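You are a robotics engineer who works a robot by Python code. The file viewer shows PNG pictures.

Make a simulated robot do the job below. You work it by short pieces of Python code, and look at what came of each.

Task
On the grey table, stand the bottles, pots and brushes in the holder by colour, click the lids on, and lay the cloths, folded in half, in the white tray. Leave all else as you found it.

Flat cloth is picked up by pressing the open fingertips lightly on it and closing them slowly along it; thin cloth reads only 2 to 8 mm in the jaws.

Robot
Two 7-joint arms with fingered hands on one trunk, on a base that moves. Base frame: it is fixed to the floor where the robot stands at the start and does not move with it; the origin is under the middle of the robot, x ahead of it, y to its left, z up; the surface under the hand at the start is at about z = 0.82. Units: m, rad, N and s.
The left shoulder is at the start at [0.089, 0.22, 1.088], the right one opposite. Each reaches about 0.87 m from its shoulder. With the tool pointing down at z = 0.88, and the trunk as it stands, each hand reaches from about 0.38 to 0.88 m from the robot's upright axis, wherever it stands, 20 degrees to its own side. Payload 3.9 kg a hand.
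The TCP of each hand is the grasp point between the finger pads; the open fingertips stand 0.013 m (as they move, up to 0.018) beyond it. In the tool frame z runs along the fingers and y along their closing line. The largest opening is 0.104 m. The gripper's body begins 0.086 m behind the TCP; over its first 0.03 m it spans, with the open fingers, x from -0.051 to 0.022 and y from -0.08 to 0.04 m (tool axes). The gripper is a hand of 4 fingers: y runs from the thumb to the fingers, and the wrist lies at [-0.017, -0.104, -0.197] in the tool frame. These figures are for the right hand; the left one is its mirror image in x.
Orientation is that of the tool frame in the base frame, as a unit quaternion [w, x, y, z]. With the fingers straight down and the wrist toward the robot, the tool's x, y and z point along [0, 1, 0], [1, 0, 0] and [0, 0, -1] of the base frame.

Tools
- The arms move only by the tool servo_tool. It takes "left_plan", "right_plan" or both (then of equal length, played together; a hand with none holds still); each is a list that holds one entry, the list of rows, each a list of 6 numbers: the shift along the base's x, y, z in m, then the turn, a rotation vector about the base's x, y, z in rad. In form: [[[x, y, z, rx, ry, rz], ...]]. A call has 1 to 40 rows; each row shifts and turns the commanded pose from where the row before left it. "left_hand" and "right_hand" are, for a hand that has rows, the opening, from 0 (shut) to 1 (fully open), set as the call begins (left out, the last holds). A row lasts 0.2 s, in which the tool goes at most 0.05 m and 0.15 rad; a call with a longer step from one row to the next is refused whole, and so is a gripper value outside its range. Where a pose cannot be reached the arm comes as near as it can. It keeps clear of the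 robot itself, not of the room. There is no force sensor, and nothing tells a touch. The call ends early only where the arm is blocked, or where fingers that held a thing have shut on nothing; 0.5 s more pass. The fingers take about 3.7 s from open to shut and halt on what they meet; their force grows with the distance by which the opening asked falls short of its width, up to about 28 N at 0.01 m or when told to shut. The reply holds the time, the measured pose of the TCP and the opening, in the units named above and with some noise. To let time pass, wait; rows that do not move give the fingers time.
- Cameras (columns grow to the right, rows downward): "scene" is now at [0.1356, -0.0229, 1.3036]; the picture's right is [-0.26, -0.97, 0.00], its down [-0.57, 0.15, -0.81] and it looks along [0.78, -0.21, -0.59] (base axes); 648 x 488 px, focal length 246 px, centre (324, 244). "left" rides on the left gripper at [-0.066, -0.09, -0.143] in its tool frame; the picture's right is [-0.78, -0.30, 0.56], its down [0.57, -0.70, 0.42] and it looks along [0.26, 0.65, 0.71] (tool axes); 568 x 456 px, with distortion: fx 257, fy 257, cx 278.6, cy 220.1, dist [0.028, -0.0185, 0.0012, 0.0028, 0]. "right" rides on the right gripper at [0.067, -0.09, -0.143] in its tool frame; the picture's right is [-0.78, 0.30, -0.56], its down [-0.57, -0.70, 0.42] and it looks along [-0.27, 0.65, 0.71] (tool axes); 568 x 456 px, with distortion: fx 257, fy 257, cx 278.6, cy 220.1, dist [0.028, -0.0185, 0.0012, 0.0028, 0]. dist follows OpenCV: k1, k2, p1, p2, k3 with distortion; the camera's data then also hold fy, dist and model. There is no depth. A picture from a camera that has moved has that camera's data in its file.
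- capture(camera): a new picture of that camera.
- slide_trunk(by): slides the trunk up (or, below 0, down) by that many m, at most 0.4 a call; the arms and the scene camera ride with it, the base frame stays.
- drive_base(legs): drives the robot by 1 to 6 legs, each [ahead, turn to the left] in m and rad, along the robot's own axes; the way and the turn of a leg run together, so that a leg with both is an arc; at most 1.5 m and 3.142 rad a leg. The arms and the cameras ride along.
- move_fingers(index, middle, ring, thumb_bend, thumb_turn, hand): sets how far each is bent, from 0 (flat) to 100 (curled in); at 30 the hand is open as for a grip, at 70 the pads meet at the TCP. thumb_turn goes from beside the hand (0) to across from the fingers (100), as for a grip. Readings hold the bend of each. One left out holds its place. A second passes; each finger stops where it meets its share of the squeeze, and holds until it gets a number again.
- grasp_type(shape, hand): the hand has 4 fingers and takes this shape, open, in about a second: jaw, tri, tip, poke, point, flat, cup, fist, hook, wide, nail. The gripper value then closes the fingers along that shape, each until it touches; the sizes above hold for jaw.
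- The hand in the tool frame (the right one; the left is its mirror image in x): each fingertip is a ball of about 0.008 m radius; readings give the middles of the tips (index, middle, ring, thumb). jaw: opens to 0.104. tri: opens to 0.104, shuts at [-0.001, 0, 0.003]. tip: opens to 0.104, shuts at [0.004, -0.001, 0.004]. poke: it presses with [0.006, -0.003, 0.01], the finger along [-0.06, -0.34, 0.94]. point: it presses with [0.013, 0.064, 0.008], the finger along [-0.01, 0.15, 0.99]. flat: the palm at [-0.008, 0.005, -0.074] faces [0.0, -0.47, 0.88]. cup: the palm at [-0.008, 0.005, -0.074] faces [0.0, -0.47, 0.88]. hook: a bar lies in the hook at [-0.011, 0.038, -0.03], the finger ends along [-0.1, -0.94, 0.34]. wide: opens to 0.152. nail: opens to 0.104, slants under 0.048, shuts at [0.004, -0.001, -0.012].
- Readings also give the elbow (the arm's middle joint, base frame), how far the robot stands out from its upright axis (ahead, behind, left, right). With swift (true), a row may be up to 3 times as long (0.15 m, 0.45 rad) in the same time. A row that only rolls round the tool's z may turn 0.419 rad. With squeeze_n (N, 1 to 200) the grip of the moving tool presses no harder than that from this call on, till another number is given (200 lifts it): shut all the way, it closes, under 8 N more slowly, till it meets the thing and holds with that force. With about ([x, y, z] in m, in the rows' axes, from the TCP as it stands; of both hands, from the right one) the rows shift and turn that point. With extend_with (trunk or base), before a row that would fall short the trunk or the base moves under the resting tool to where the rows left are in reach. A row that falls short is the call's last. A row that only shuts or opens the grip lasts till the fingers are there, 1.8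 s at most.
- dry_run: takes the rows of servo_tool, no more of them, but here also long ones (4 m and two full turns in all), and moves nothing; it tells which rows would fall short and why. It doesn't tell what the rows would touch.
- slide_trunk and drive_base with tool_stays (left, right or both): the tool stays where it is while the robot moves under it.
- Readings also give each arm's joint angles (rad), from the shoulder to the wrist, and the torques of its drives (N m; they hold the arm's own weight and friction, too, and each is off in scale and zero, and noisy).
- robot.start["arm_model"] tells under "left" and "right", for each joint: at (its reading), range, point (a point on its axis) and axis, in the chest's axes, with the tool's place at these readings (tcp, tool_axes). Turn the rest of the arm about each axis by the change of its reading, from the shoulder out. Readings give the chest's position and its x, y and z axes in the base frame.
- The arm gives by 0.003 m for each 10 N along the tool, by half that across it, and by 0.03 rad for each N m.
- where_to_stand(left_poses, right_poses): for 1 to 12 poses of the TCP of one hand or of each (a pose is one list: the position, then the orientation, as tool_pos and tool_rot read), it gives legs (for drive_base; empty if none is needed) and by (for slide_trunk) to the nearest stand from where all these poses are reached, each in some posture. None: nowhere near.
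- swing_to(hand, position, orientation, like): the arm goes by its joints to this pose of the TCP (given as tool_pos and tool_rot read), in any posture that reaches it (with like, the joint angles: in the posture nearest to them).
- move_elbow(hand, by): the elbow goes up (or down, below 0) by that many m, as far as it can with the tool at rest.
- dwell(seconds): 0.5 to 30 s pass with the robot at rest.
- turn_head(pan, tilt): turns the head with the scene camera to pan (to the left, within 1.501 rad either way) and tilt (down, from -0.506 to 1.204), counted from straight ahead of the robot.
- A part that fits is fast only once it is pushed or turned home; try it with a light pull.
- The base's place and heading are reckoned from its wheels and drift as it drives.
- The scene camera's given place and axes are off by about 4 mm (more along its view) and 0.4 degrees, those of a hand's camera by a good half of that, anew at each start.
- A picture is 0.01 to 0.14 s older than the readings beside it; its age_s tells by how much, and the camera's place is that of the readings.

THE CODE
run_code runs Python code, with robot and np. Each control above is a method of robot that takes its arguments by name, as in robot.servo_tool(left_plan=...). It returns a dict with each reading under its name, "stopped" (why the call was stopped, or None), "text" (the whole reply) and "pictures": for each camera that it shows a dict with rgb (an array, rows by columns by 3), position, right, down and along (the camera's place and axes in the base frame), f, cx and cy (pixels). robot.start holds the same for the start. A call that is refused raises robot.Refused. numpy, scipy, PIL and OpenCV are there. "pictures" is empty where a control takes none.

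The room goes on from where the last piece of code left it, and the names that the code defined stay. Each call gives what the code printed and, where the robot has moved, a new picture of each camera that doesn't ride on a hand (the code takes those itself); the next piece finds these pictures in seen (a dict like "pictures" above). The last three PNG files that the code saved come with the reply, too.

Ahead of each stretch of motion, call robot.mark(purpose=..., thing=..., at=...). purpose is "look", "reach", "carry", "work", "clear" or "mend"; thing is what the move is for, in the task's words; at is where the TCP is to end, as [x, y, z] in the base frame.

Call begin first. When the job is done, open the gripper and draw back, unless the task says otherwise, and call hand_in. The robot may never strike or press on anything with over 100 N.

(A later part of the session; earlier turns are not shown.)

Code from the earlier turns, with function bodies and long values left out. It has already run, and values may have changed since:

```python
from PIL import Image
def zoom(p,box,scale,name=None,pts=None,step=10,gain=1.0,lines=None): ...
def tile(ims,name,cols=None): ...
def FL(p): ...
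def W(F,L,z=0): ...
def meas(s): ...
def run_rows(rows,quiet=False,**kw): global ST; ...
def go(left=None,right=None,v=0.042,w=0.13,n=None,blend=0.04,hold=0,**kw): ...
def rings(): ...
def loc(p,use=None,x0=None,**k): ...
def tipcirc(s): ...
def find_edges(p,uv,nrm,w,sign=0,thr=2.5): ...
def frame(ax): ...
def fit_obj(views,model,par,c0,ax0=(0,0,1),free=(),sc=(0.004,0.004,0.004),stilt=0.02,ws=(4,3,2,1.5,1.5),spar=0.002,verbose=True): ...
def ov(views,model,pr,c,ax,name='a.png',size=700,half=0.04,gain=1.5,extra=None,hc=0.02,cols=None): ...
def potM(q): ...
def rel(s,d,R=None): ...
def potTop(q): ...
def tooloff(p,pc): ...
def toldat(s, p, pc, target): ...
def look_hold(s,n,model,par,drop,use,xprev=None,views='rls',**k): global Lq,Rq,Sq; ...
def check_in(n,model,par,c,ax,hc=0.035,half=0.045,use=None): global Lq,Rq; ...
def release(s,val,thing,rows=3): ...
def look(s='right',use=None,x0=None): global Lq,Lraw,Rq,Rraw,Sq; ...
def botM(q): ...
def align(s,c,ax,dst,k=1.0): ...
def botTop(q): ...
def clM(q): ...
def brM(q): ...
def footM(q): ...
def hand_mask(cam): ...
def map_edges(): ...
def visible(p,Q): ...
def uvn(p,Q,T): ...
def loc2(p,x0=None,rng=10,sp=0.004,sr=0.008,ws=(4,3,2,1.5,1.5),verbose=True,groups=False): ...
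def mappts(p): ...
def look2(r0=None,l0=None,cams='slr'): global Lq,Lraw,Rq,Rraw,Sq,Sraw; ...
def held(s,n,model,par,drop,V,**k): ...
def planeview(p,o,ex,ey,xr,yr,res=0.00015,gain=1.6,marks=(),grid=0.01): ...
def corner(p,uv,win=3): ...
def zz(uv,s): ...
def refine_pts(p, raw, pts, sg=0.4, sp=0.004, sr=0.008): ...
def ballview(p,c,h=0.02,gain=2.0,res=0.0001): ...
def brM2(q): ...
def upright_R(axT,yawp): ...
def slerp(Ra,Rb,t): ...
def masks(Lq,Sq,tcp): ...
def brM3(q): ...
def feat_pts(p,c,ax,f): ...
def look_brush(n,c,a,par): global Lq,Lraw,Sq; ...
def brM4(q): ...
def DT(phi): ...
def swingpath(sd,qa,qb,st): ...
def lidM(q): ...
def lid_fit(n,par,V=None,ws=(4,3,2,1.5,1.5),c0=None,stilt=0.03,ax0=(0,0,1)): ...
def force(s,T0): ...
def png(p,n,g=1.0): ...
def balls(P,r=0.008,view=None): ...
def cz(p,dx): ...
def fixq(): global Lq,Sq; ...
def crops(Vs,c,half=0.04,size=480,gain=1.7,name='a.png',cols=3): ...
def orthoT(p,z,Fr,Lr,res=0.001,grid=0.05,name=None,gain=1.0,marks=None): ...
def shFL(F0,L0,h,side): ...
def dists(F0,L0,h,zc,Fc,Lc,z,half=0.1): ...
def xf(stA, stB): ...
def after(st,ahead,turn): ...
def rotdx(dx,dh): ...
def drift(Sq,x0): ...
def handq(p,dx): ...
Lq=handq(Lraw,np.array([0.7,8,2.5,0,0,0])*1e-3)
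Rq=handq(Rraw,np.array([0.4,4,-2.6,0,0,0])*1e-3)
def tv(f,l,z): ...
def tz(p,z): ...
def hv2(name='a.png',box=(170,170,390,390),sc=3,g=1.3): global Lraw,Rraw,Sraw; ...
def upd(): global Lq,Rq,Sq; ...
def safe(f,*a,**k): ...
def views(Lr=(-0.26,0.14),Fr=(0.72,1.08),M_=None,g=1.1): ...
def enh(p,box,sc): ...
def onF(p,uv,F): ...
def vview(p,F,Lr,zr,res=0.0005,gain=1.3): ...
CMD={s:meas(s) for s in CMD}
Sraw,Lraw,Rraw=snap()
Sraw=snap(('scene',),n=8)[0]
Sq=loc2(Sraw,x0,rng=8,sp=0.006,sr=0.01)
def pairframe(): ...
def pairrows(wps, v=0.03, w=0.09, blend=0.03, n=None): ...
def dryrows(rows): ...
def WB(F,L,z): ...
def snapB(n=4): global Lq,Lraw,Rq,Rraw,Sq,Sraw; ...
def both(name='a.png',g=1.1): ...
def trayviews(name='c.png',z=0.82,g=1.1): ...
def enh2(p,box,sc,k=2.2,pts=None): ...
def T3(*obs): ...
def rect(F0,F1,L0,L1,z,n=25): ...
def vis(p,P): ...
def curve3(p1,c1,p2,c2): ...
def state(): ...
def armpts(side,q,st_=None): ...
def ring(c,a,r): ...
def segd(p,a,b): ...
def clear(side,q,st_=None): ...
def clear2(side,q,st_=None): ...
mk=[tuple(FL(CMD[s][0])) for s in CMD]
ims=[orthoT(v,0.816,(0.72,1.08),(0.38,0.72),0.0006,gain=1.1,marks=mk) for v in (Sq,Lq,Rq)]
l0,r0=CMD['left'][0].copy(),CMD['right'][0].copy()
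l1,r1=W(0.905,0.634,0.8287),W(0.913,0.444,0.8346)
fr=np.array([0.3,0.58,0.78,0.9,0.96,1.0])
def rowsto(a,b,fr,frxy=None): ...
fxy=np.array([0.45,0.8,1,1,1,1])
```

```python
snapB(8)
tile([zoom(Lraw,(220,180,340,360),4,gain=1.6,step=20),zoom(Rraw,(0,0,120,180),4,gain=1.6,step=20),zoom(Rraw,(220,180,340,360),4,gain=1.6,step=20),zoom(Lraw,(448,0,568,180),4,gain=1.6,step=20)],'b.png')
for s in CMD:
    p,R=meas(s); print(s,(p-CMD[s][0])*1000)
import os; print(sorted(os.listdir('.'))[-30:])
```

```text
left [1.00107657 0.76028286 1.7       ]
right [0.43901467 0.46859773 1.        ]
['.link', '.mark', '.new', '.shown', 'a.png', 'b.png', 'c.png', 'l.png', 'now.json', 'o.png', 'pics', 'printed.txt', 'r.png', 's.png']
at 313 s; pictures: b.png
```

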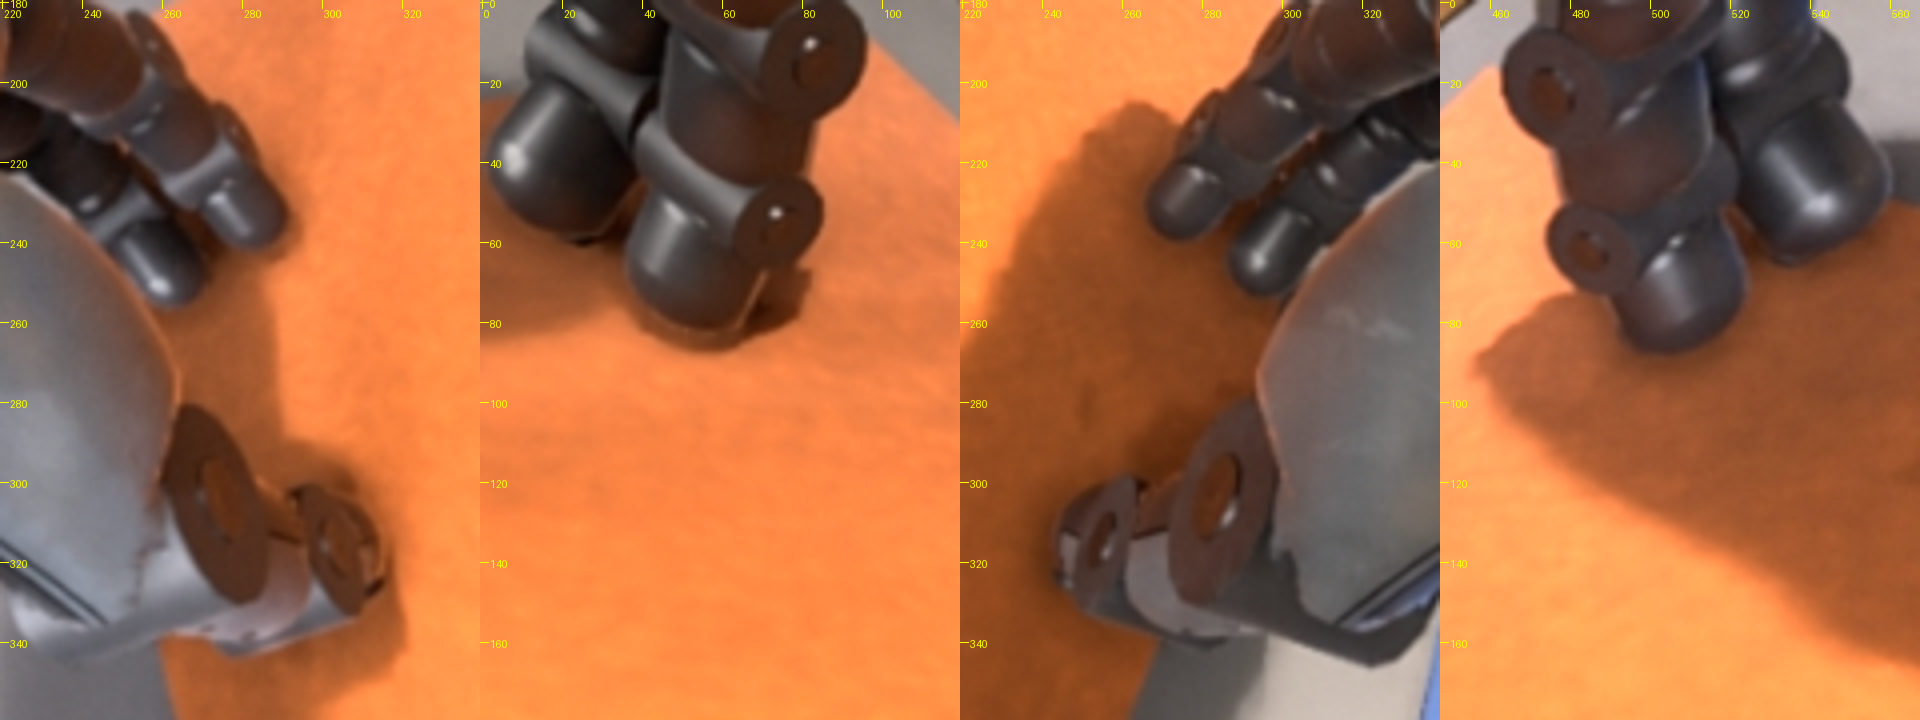

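```python
safe(run_rows,{'left':np.array([[0,0,-0.0008,0,0,0]]),'right':np.array([[0,0,-0.0014,0,0,0]])})
state()
```

```text
left [1.0646 0.299  0.8302] err mm [0.6 0.9 2.3] rot [ 0.001 -0.004  0.002] gap 0.0486 q [ 1.49  0.48 -1.52  0.8   1.55 -0.74  0.3 ] elbow [0.63 0.43 1.08]
right [1.0089 0.1168 0.8354] err mm [0.3 0.6 2.2] rot [-0.001  0.002 -0.004] gap 0.047 q [ 1.78  0.64 -2.02  1.38  1.27 -0.95  1.7 ] elbow [ 0.66 -0.09  1.17]
t 313.1 stopped None chest z 1.0755
left [-8.5  0.8  7.7] 0.0486 [51.0, 52.0, 95.0, 51.0, 100.0] [[-0.01, 0.0321, 0.0037], [0.0112, 0.0325, 0.005], [0.0001, -0.0331, 0.0031]]
right [-3.2  2.2  7.6] 0.047 [51.0, 52.0, 95.0, 52.0, 100.0] [[0.0102, 0.0317, 0.0035], [-0.0107, 0.0314, 0.0043], [-0.0001, -0.033, 0.0037]]
at 313 s; pictures: scene
```

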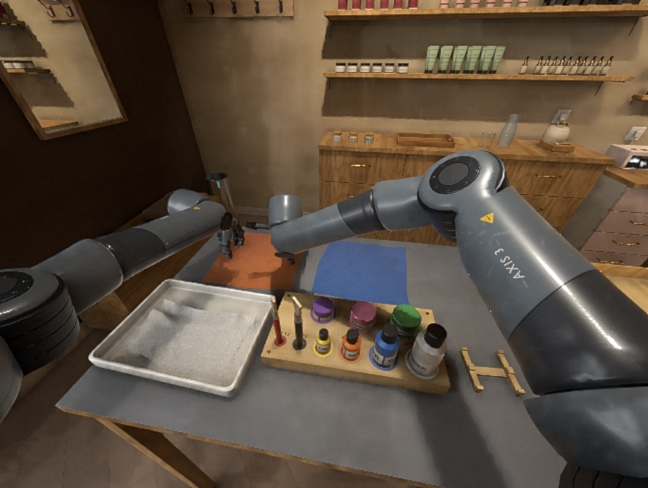

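```python
robot.mark(purpose="work",thing="orange cloth",at=CMD['left'][0].tolist())
z=np.array([[0,0,0.0004,0,0,0]]+[[0]*6]*9,float)
safe(run_rows,{'left':z,'right':z},left_hand=0.015,right_hand=0.015,squeeze_n=8)
state()
snapB(4); both('b.png')
```

```text
left [1.0645 0.2983 0.8312] err mm [0.5 0.2 2.9] rot [ 0.002 -0.003 -0.001] gap 0.0006 q [ 1.49  0.48 -1.52  0.79  1.56 -0.74  0.29] elbow [0.63 0.43 1.08]
right [1.0094 0.1164 0.8377] err mm [0.8 0.2 4.1] rot [-0.    -0.003 -0.004] gap 0.0 q [ 1.78  0.64 -2.02  1.38  1.27 -0.95  1.7 ] elbow [ 0.66 -0.09  1.17]
t 317.9 stopped None chest z 1.0755
left [-7.6  2.6  7.8] 0.0006 [67.0, 70.0, 100.0, 70.0, 100.0] [[-0.0079, 0.0134, 0.0032], [0.0108, 0.0032, 0.0051], [-0.001, -0.0074, 0.0031]]
right [-4.2  2.6  3.6] 0.0 [67.0, 70.0, 100.0, 70.0, 100.0] [[0.007, 0.0053, 0.0052], [-0.0116, 0.0063, 0.0035], [-0.0011, -0.0091, 0.0036]]
at 318 s; pictures: scene, b.png
```

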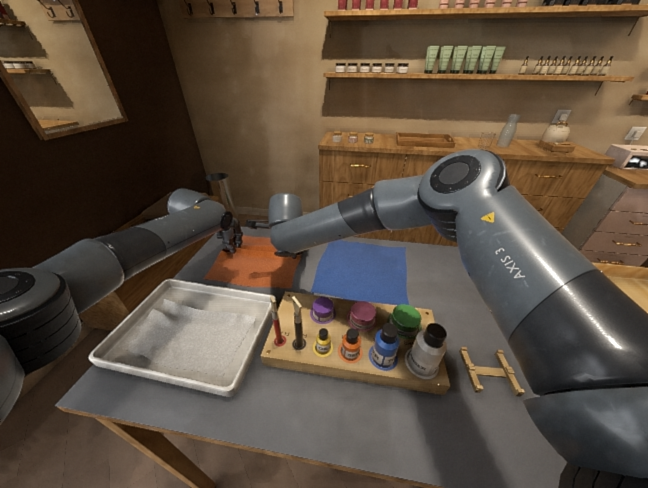

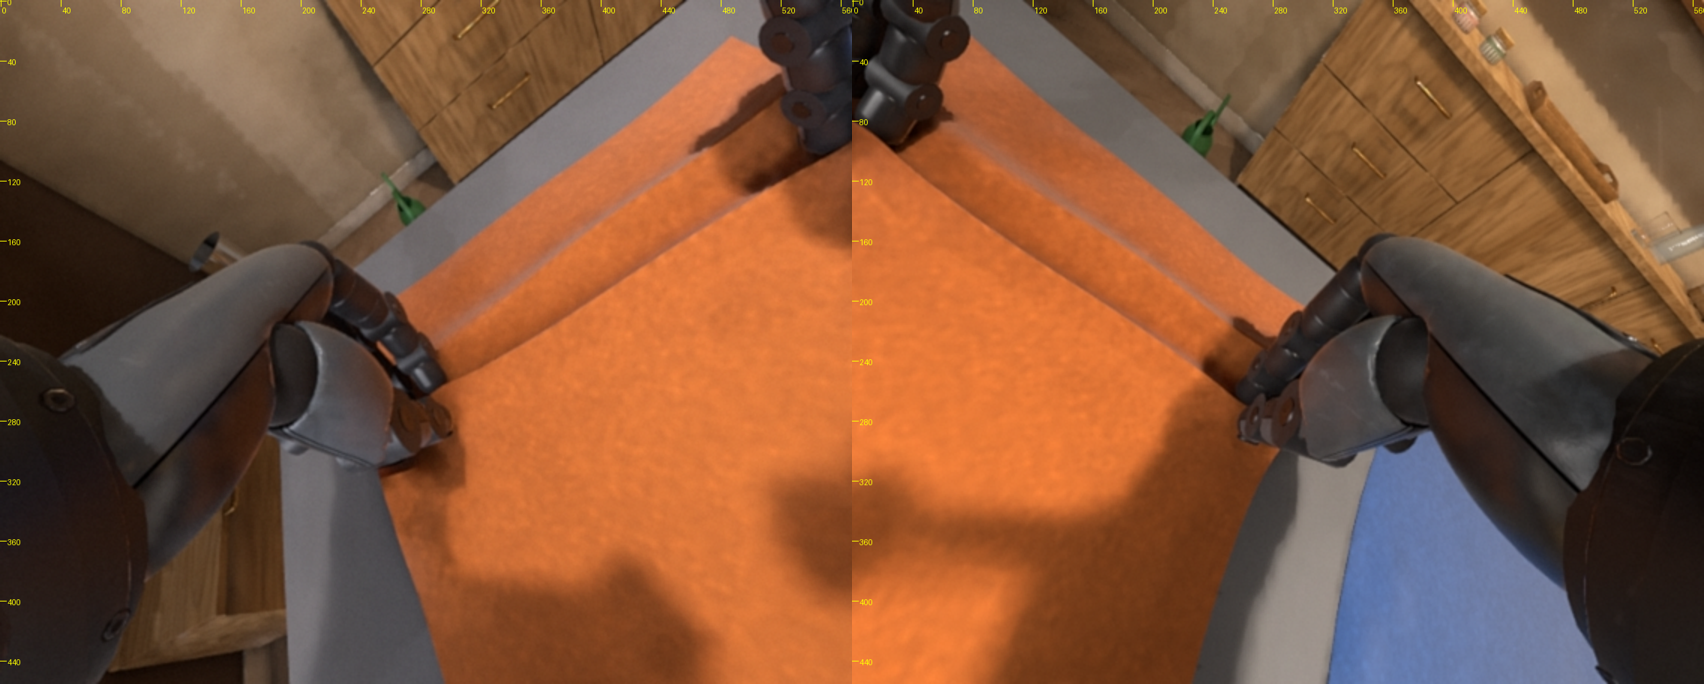

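```python
snapB(8)
mk=[tuple(FL(CMD[s][0])) for s in CMD]
ims=[orthoT(v,0.816,(0.72,1.08),(0.38,0.72),0.0006,gain=1.1,marks=mk) for v in (Sq,Lq,Rq)]
tile(ims,'a.png')
tile([zoom(Lraw,(230,190,350,340),4,gain=1.6,step=20),zoom(Rraw,(0,10,120,160),4,gain=1.6,step=20),zoom(Rraw,(210,190,330,340),4,gain=1.6,step=20),zoom(Lraw,(448,10,568,160),4,gain=1.6,step=20)],'b.png')
```

```text
at 318 s; pictures: a.png, b.png
```

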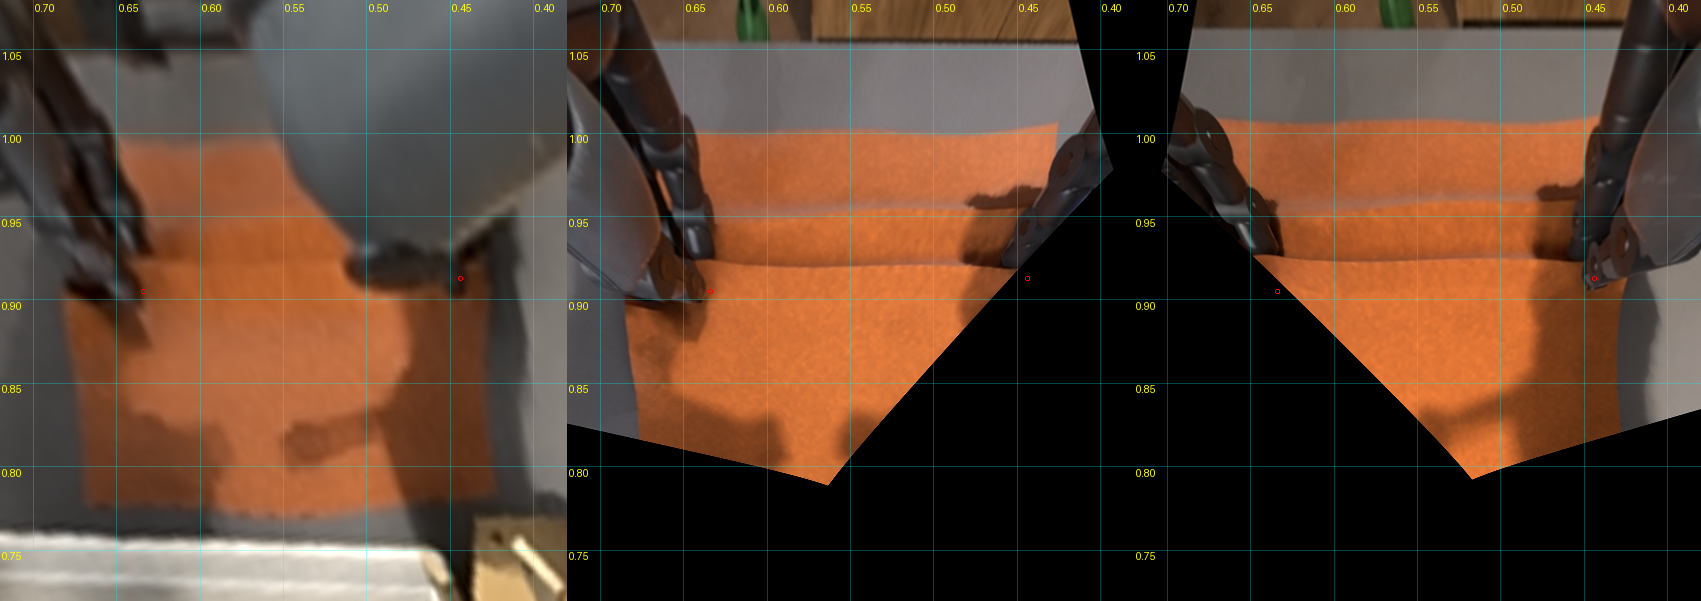

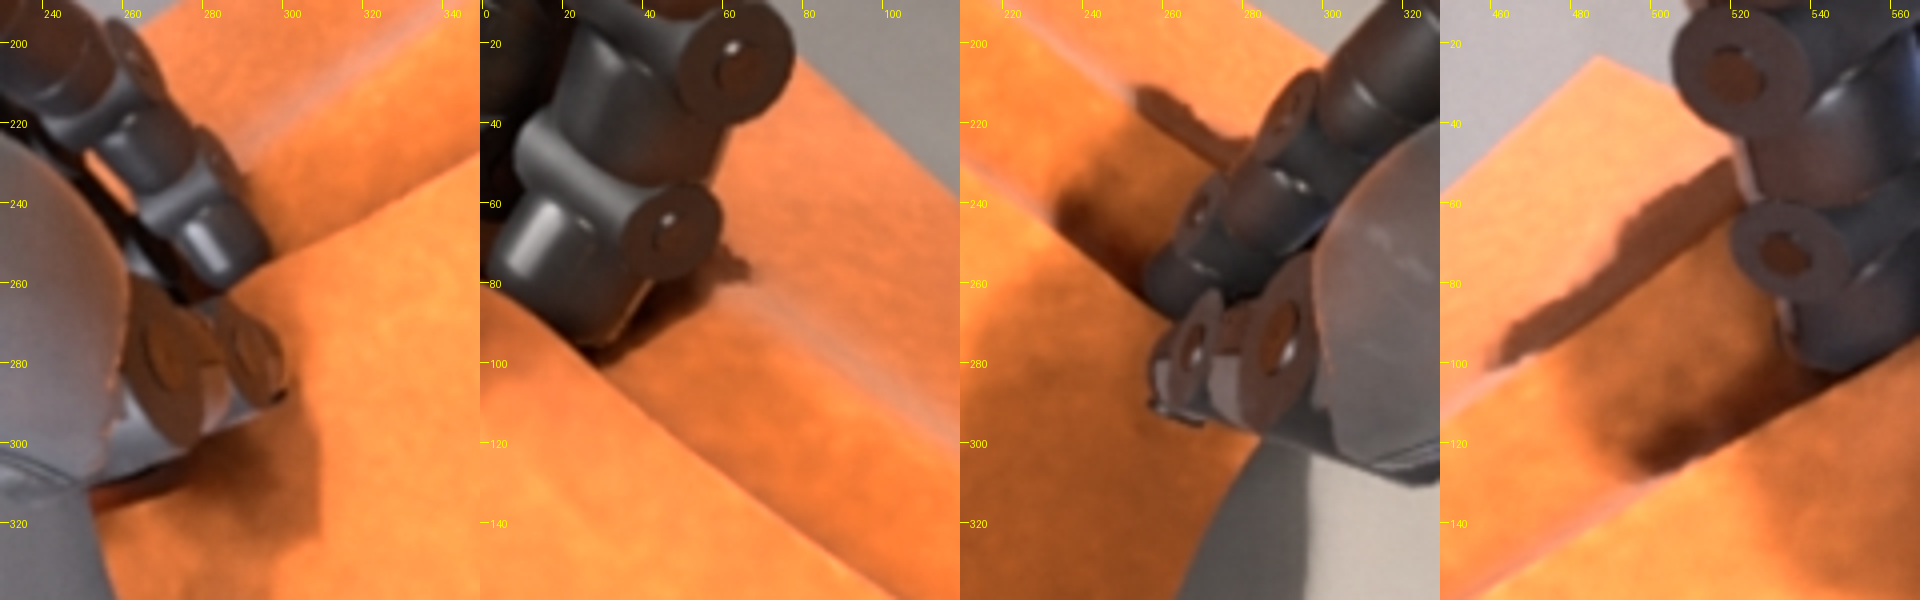

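```python
robot.mark(purpose="carry",thing="orange cloth",at=W(0.9,0.634,0.87).tolist())
dz=np.array([0.002,0.003,0.004,0.005,0.006,0.008,0.008,0.006])
z=np.zeros((len(dz),6)); z[:,2]=dz
safe(run_rows,{'left':z,'right':z})
state()
snapB(4); both('b.png')
```

```text
left [1.0646 0.2987 0.8713] err mm [0.6 0.6 1. ] rot [0.002 0.001 0.002] gap 0.0003 q [ 1.54  0.52 -1.48  0.84  1.56 -0.81  0.3 ] elbow [0.63 0.44 1.1 ]
right [1.0087 0.1171 0.8764] err mm [0.1 0.9 0.8] rot [-0.001  0.002 -0.002] gap 0.0 q [ 1.84  0.67 -1.99  1.41  1.34 -0.99  1.65] elbow [ 0.66 -0.09  1.19]
t 320.0 stopped None chest z 1.0764
left [-4.4  1.2  9.7] 0.0003 [67.0, 71.0, 100.0, 70.0, 100.0] [[-0.0079, 0.0134, 0.0032], [0.0108, 0.0032, 0.0051], [-0.001, -0.0074, 0.0031]]
right [-0.6  3.2  7.6] 0.0 [70.0, 71.0, 99.0, 70.0, 100.0] [[0.0066, 0.0046, 0.0037], [-0.0111, 0.0042, 0.0036], [-0.0009, -0.0052, 0.0019]]
at 320 s; pictures: scene, b.png
```

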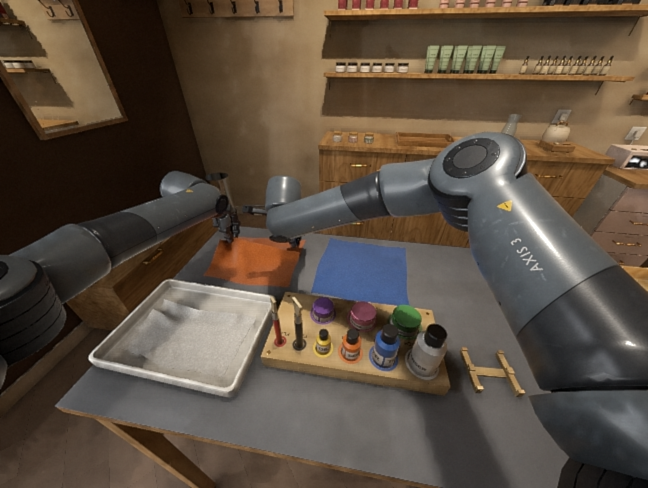

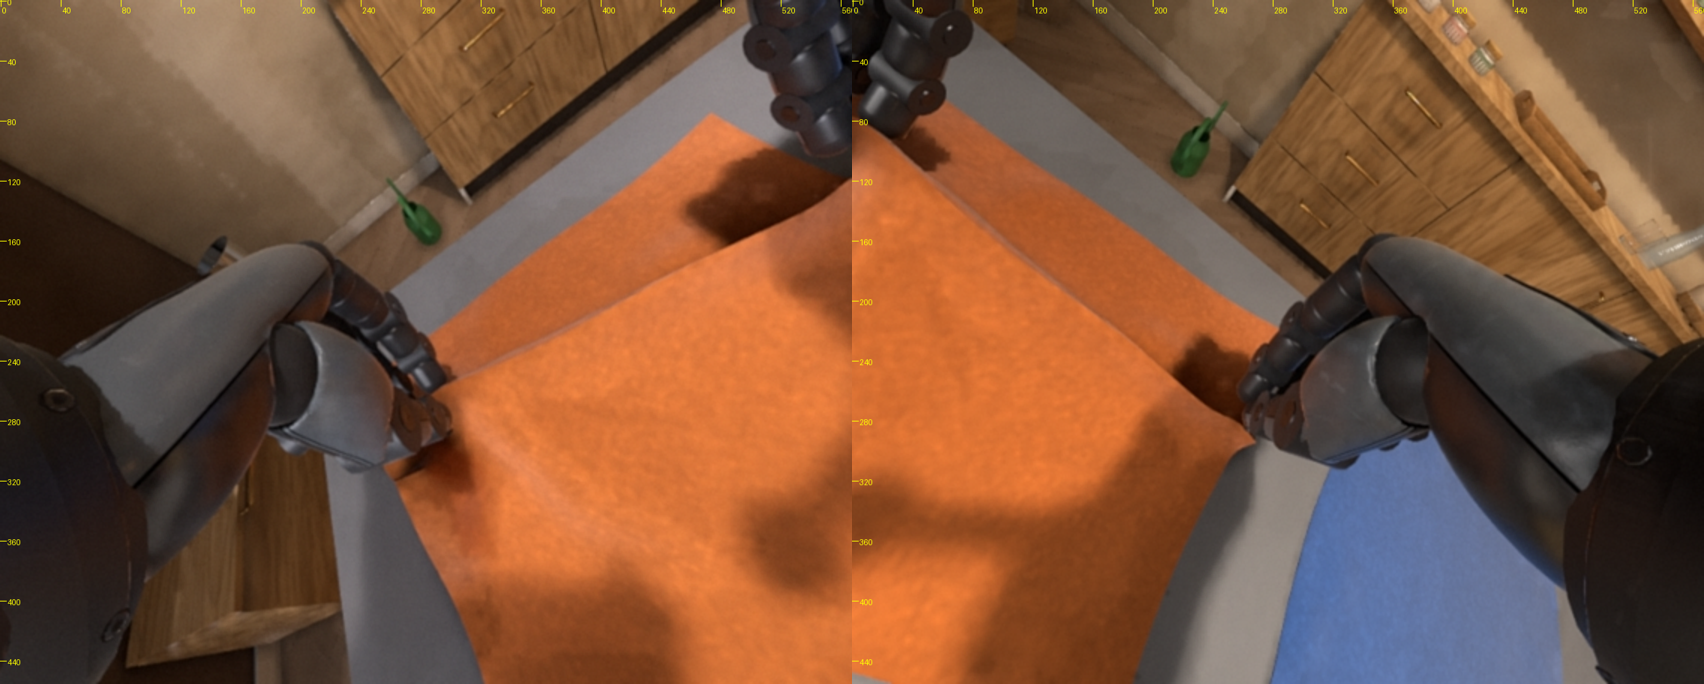

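```python
snapB(8)
tile([zoom(Rraw,(180,190,330,380),4,gain=1.6,step=20),zoom(Lraw,(418,20,568,210),4,gain=1.6,step=20),zoom(Sraw,(195,200,320,300),5,gain=1.5,step=20)],'b.png')
mk=[tuple(FL(CMD[s][0])) for s in CMD]
ims=[orthoT(v,0.816,(0.72,1.08),(0.38,0.72),0.0006,gain=1.1,marks=mk) for v in (Sq,Lq,Rq)]
tile(ims,'a.png')
```

```text
at 320 s; pictures: b.png, a.png
```

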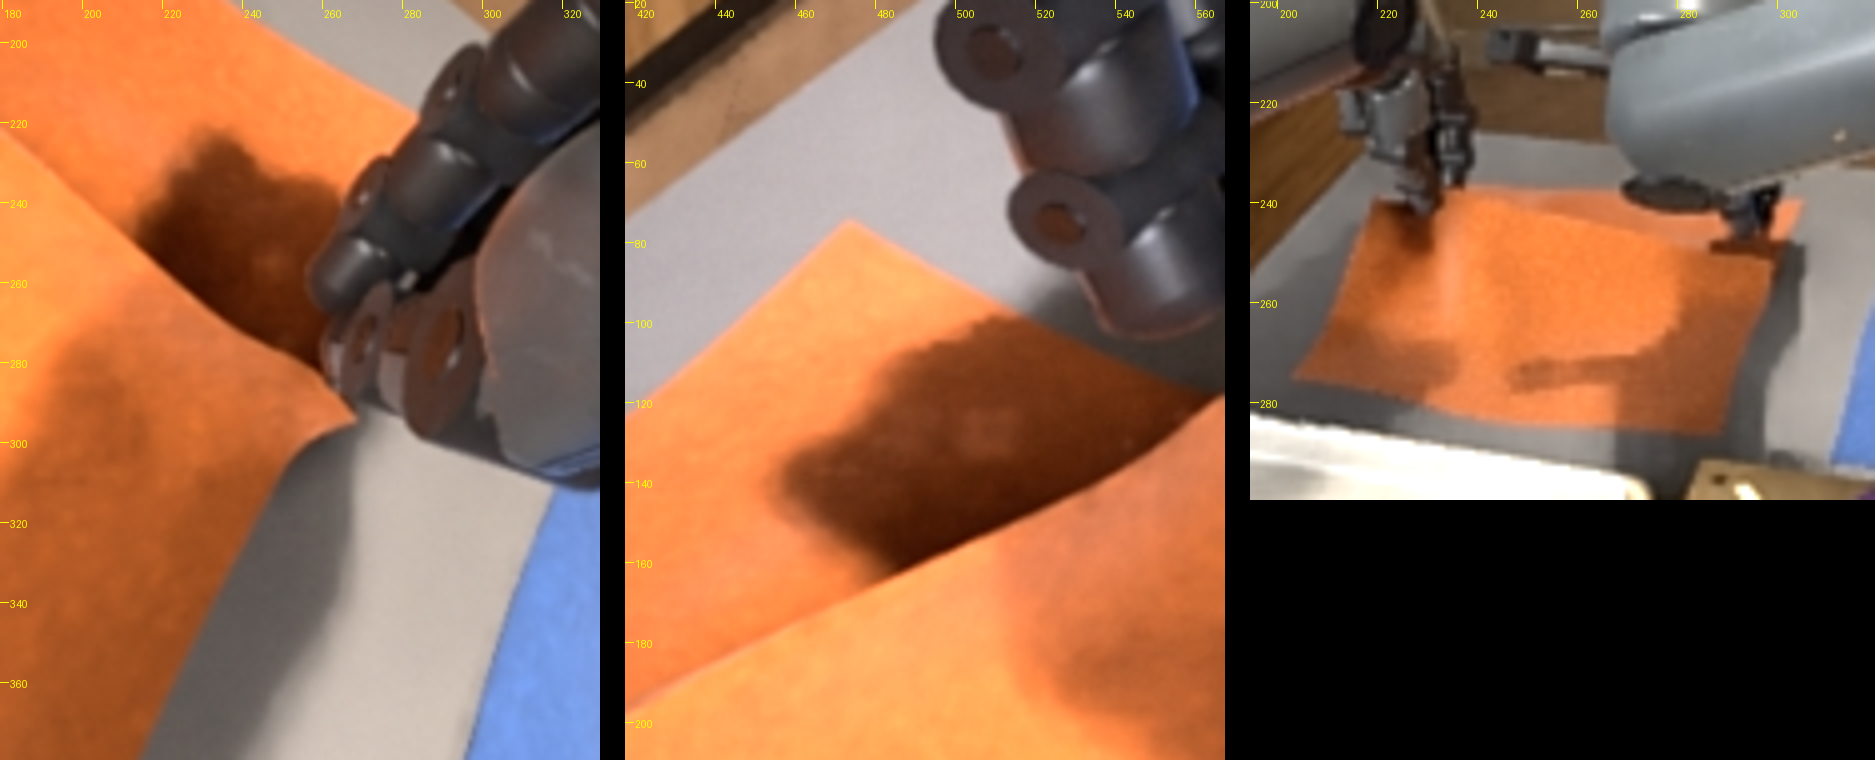

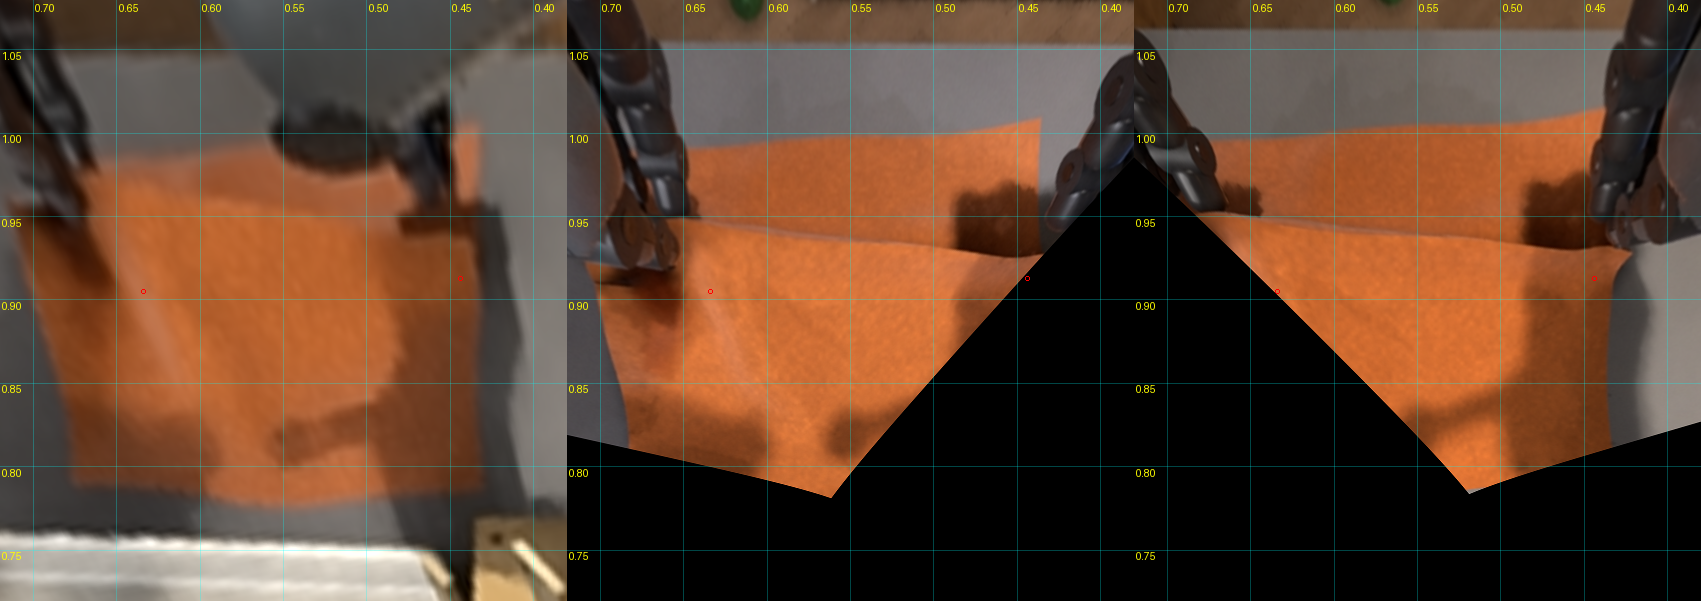

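```python
print('ridge end',T3((Rq,(268,294)),(Sq,(298.5,252))))
print('far right corner',T3((Lq,(473.5,74.5)),(Sq,(305,239.5))))
for F in (0.905,0.91,0.915,0.92):
    print(F,[onF(Rq,uv,F).tolist() for uv in ((268,294),(258,281),(236,269),(213,250),(180,222))])
    print('   L',[onF(Lq,uv,F).tolist() for uv in ((567,118),(540,138),(481,165))], 'S',[onF(Sq,uv,F).tolist() for uv in ((298.5,252),(287,250),(270,245))])
t=Rraw['tool'][0]; print(FL(t),t[2], tooloff(Rraw,Rq), tooloff(Lraw,Lq))
```

```text
ridge end [0.9171 0.4321 0.8337 0.0023]
far right corner [1.0113 0.4344 0.8128 0.0009]
0.905 [[0.905, 0.4426, 0.8612], [0.905, 0.4562, 0.8685], [0.905, 0.4727, 0.8651], [0.905, 0.4929, 0.8688], [0.905, 0.5191, 0.8744]]
   L [[0.905, 0.4639, 0.8591], [0.905, 0.4771, 0.8556], [0.905, 0.509, 0.8637]] S [[0.905, 0.4303, 0.8411], [0.905, 0.4654, 0.844], [0.905, 0.5168, 0.856]]
0.91 [[0.91, 0.4382, 0.8515], [0.91, 0.4527, 0.8593], [0.91, 0.4702, 0.8557], [0.91, 0.4917, 0.8596], [0.91, 0.5195, 0.8655]]
   L [[0.91, 0.4575, 0.8497], [0.91, 0.4714, 0.846], [0.91, 0.5052, 0.8546]] S [[0.91, 0.4317, 0.837], [0.91, 0.4671, 0.8399], [0.91, 0.5189, 0.8521]]
0.915 [[0.915, 0.4339, 0.8419], [0.915, 0.4492, 0.8501], [0.915, 0.4677, 0.8463], [0.915, 0.4904, 0.8504], [0.915, 0.5199, 0.8567]]
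   L [[0.915, 0.451, 0.8403], [0.915, 0.4657, 0.8364], [0.915, 0.5014, 0.8455]] S [[0.915, 0.4331, 0.8329], [0.915, 0.4689, 0.8358], [0.915, 0.5211, 0.8481]]
0.92 [[0.92, 0.4295, 0.8322], [0.92, 0.4457, 0.8408], [0.92, 0.4652, 0.8368], [0.92, 0.4892, 0.8412], [0.92, 0.5203, 0.8478]]
   L [[0.92, 0.4445, 0.8309], [0.92, 0.4601, 0.8268], [0.92, 0.4976, 0.8364]] S [[0.92, 0.4346, 0.8288], [0.92, 0.4706, 0.8318], [0.92, 0.5233, 0.8442]]
[0.91284321 0.44486557] 0.8764 [ 0.00553044  0.00174462 -0.00479048] [ 0.00748561  0.00598929 -0.00167731]
at 320 s; pictures: none, as the robot has not moved
```

```python
r0=CMD['right'][0].copy(); r1=W(0.9135,0.458,0.8365)
robot.mark(purpose="mend",thing="orange cloth",at=r1.tolist())
fr=np.array([0.02,0.08,0.18,0.32,0.48,0.64,0.78,0.89,0.96,1.0]); fxy=np.array([0.1,0.3,0.55,0.8,1,1,1,1,1,1])
safe(run_rows,{'right':rowsto(r0,r1,fr,fxy)},right_hand=0.40,squeeze_n=8)
state()
snapB(4); both('b.png')
tile([zoom(Rraw,(200,180,350,370),4,gain=1.6,step=20),zoom(Lraw,(418,40,568,230),4,gain=1.6,step=20),zoom(Sraw,(195,200,320,300),5,gain=1.5,step=20)],'a.png')
```

```text
right [1.014  0.1297 0.8366] err mm [0.3 0.4 0.1] rot [-0.002  0.003 -0.002] gap 0.0406 q [ 1.78  0.59 -2.02  1.32  1.31 -0.95  1.69] elbow [ 0.66 -0.07  1.16]
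t 322.5 stopped None chest z 1.0768
left [-6.4  1.4 10.8] 0.0003 [67.0, 71.0, 100.0, 70.0, 100.0] [[-0.0079, 0.0134, 0.0032], [0.0108, 0.0032, 0.0051], [-0.001, -0.0074, 0.0031]]
right [-2.6  2.   9.3] 0.0406 [53.0, 54.0, 95.0, 55.0, 100.0] [[0.009, 0.0283, 0.0037], [-0.0103, 0.0278, 0.0039], [-0.0002, -0.0289, 0.0025]]
at 323 s; pictures: scene, b.png, a.png
```

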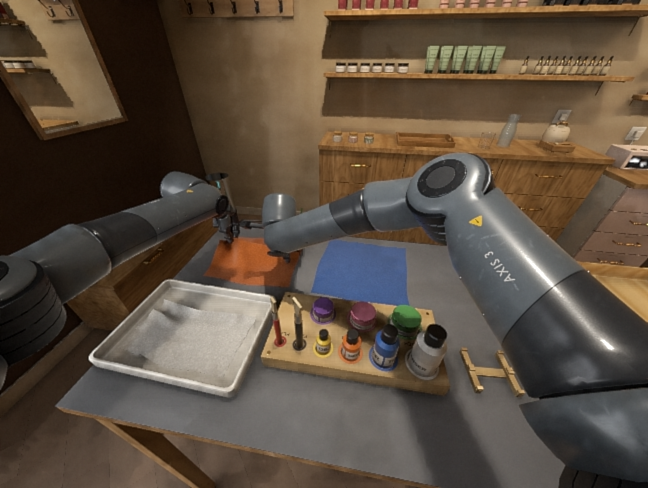

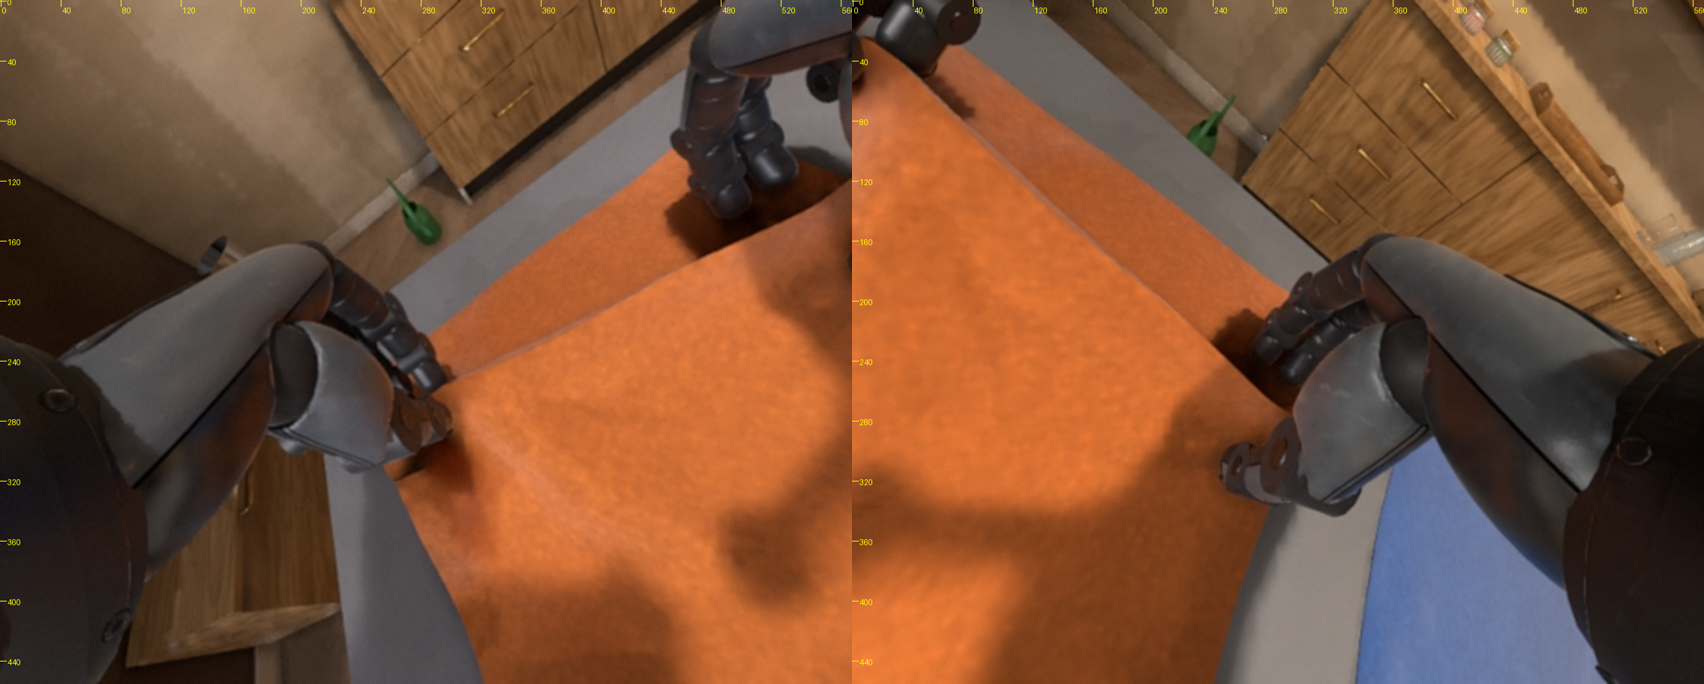

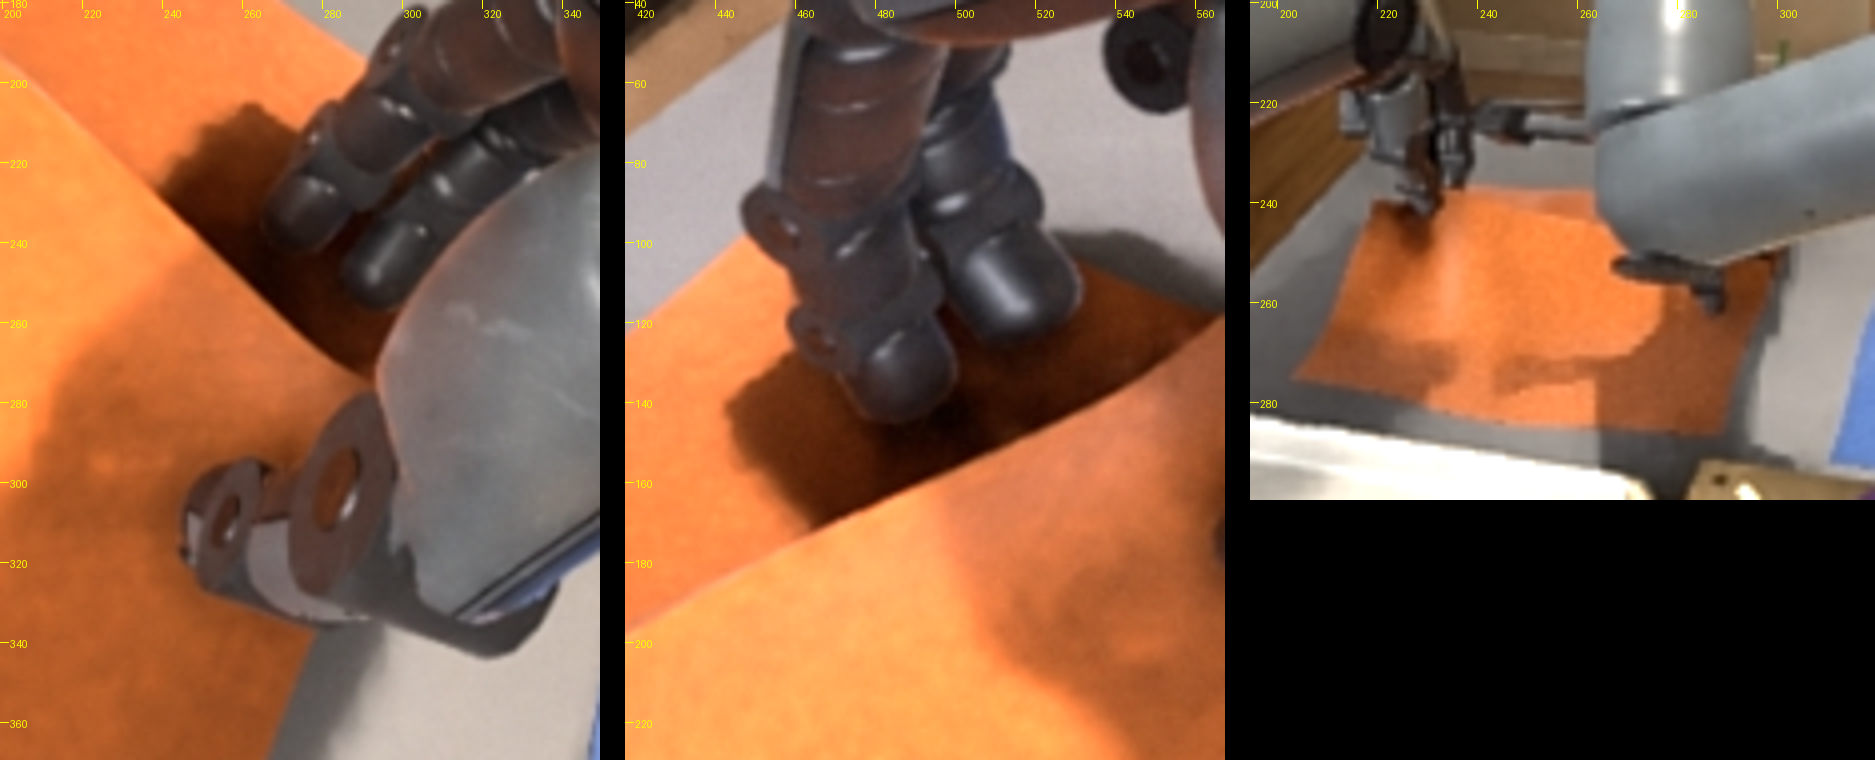

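```python
z=np.zeros((8,6))
safe(run_rows,{'right':z},right_hand=0.015,squeeze_n=8)
state()
snapB(4); both('b.png')
tile([zoom(Rraw,(200,180,350,370),4,gain=1.6,step=20),zoom(Lraw,(418,40,568,230),4,gain=1.6,step=20),zoom(Sraw,(195,200,320,300),5,gain=1.5,step=20)],'a.png')
```

```text
right [1.014  0.1299 0.8371] err mm [0.3 0.6 0.6] rot [-0.001  0.002 -0.001] gap 0.0 q [ 1.78  0.59 -2.02  1.32  1.31 -0.95  1.69] elbow [ 0.66 -0.07  1.16]
t 326.4 stopped None chest z 1.0768
left [-4.9  2.  10.5] 0.0003 [67.0, 71.0, 100.0, 70.0, 100.0] [[-0.0079, 0.0134, 0.0032], [0.0108, 0.0032, 0.0051], [-0.001, -0.0074, 0.0031]]
right [-2.9  1.2  9.2] 0.0 [69.0, 71.0, 100.0, 70.0, 100.0] [[0.0073, 0.0031, 0.0048], [-0.0115, 0.001, 0.0053], [0.0001, -0.0094, 0.0041]]
at 326 s; pictures: scene, b.png, a.png
```

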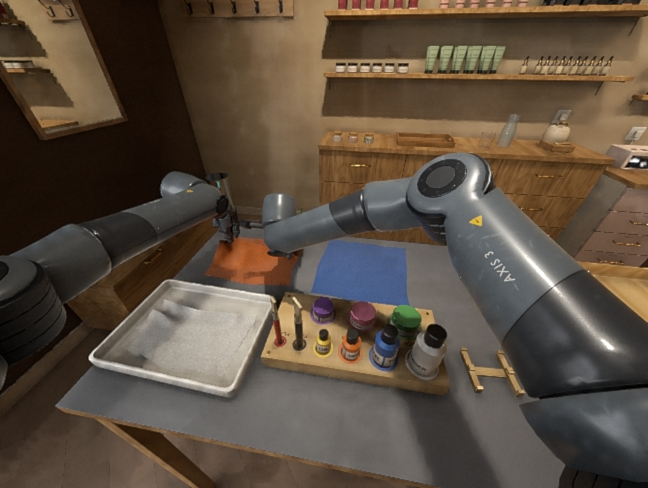

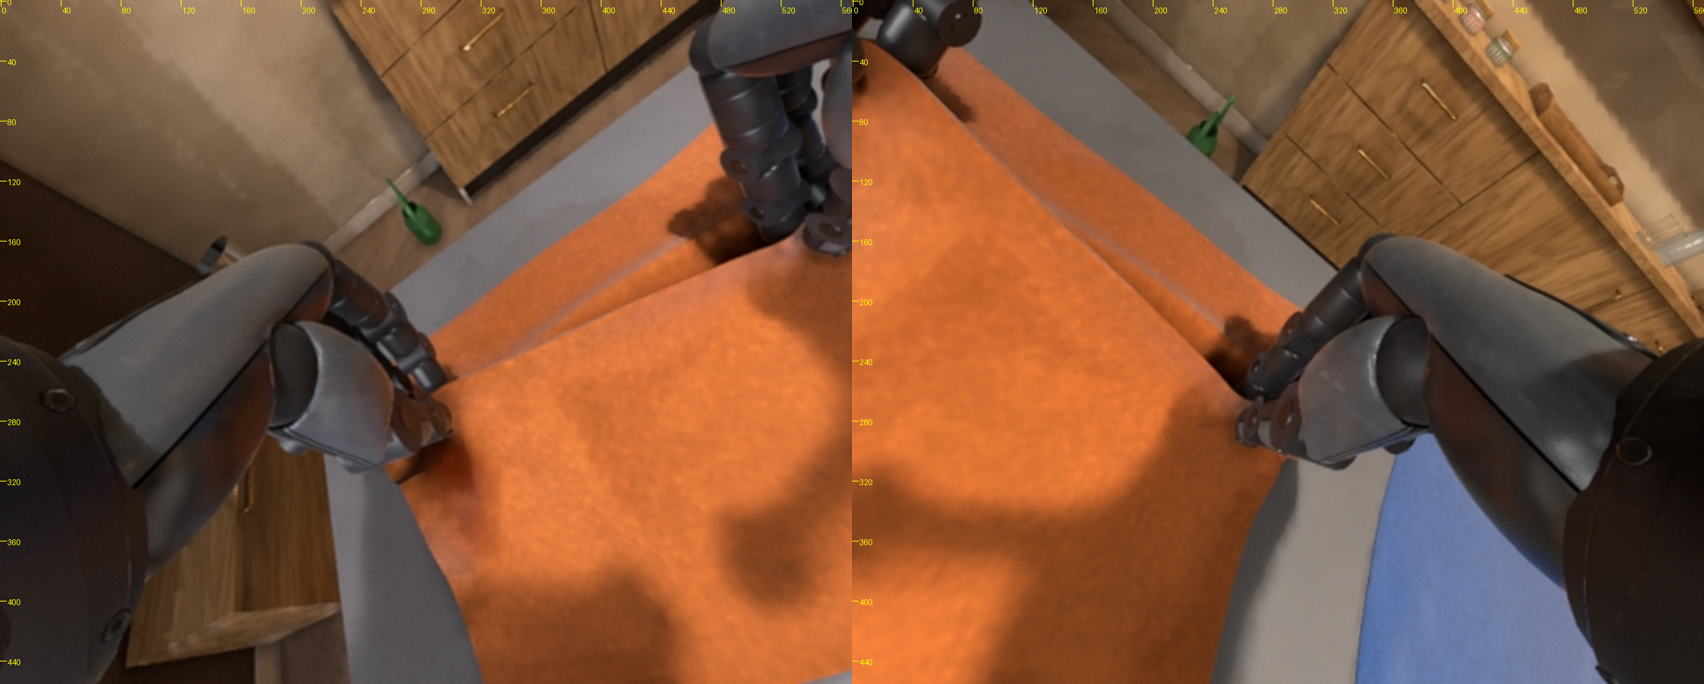

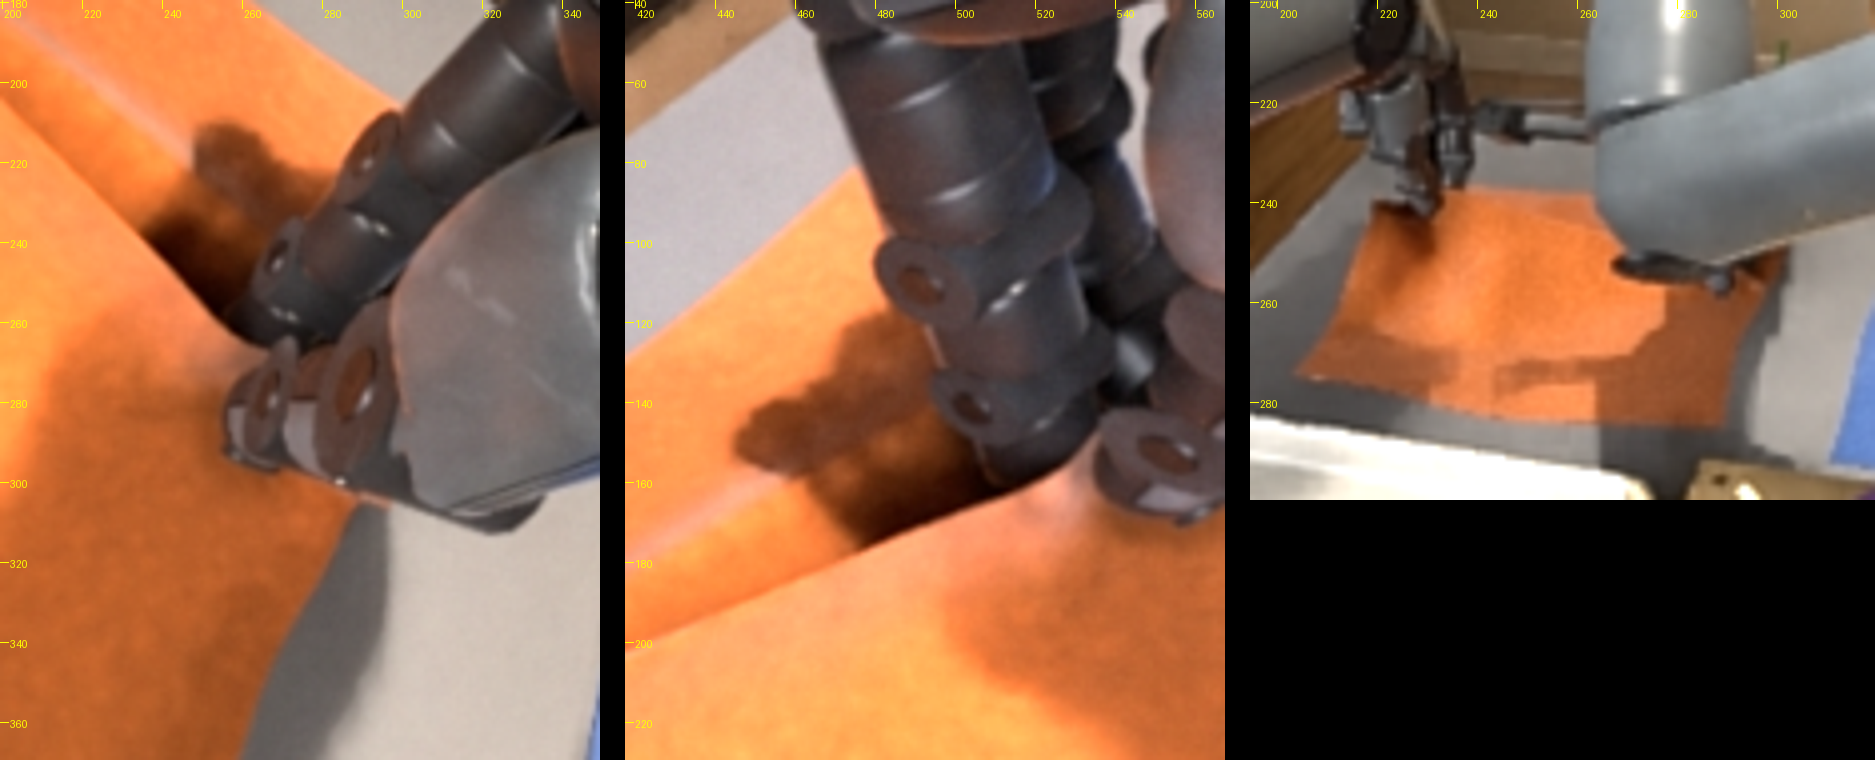

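```python
dz=np.array([0.002,0.003,0.004,0.005,0.006,0.007,0.007,0.005])
z=np.zeros((len(dz),6)); z[:,2]=dz
safe(run_rows,{'right':z})
state()
snapB(4); both('b.png')
tile([zoom(Rraw,(200,180,350,370),4,gain=1.6,step=20),zoom(Lraw,(418,20,568,210),4,gain=1.6,step=20),zoom(Sraw,(195,200,320,300),5,gain=1.5,step=20)],'a.png')
```

```text
right [1.0136 0.1298 0.8758] err mm [-0.1  0.5  0.3] rot [-0.003  0.    -0.002] gap 0.0 q [ 1.83  0.63 -1.98  1.35  1.35 -1.    1.63] elbow [ 0.66 -0.08  1.18]
t 328.5 stopped None chest z 1.0768
left [-6.8  0.9 10.8] 0.0003 [67.0, 71.0, 100.0, 70.0, 100.0] [[-0.0079, 0.0134, 0.0032], [0.0108, 0.0032, 0.0051], [-0.0017, -0.0057, 0.0016]]
right [-0.3  2.9  7.5] 0.0 [69.0, 71.0, 100.0, 70.0, 100.0] [[0.007, 0.0039, 0.0037], [-0.0115, 0.001, 0.0053], [0.0001, -0.0094, 0.0041]]
at 328 s; pictures: scene, b.png, a.png
```

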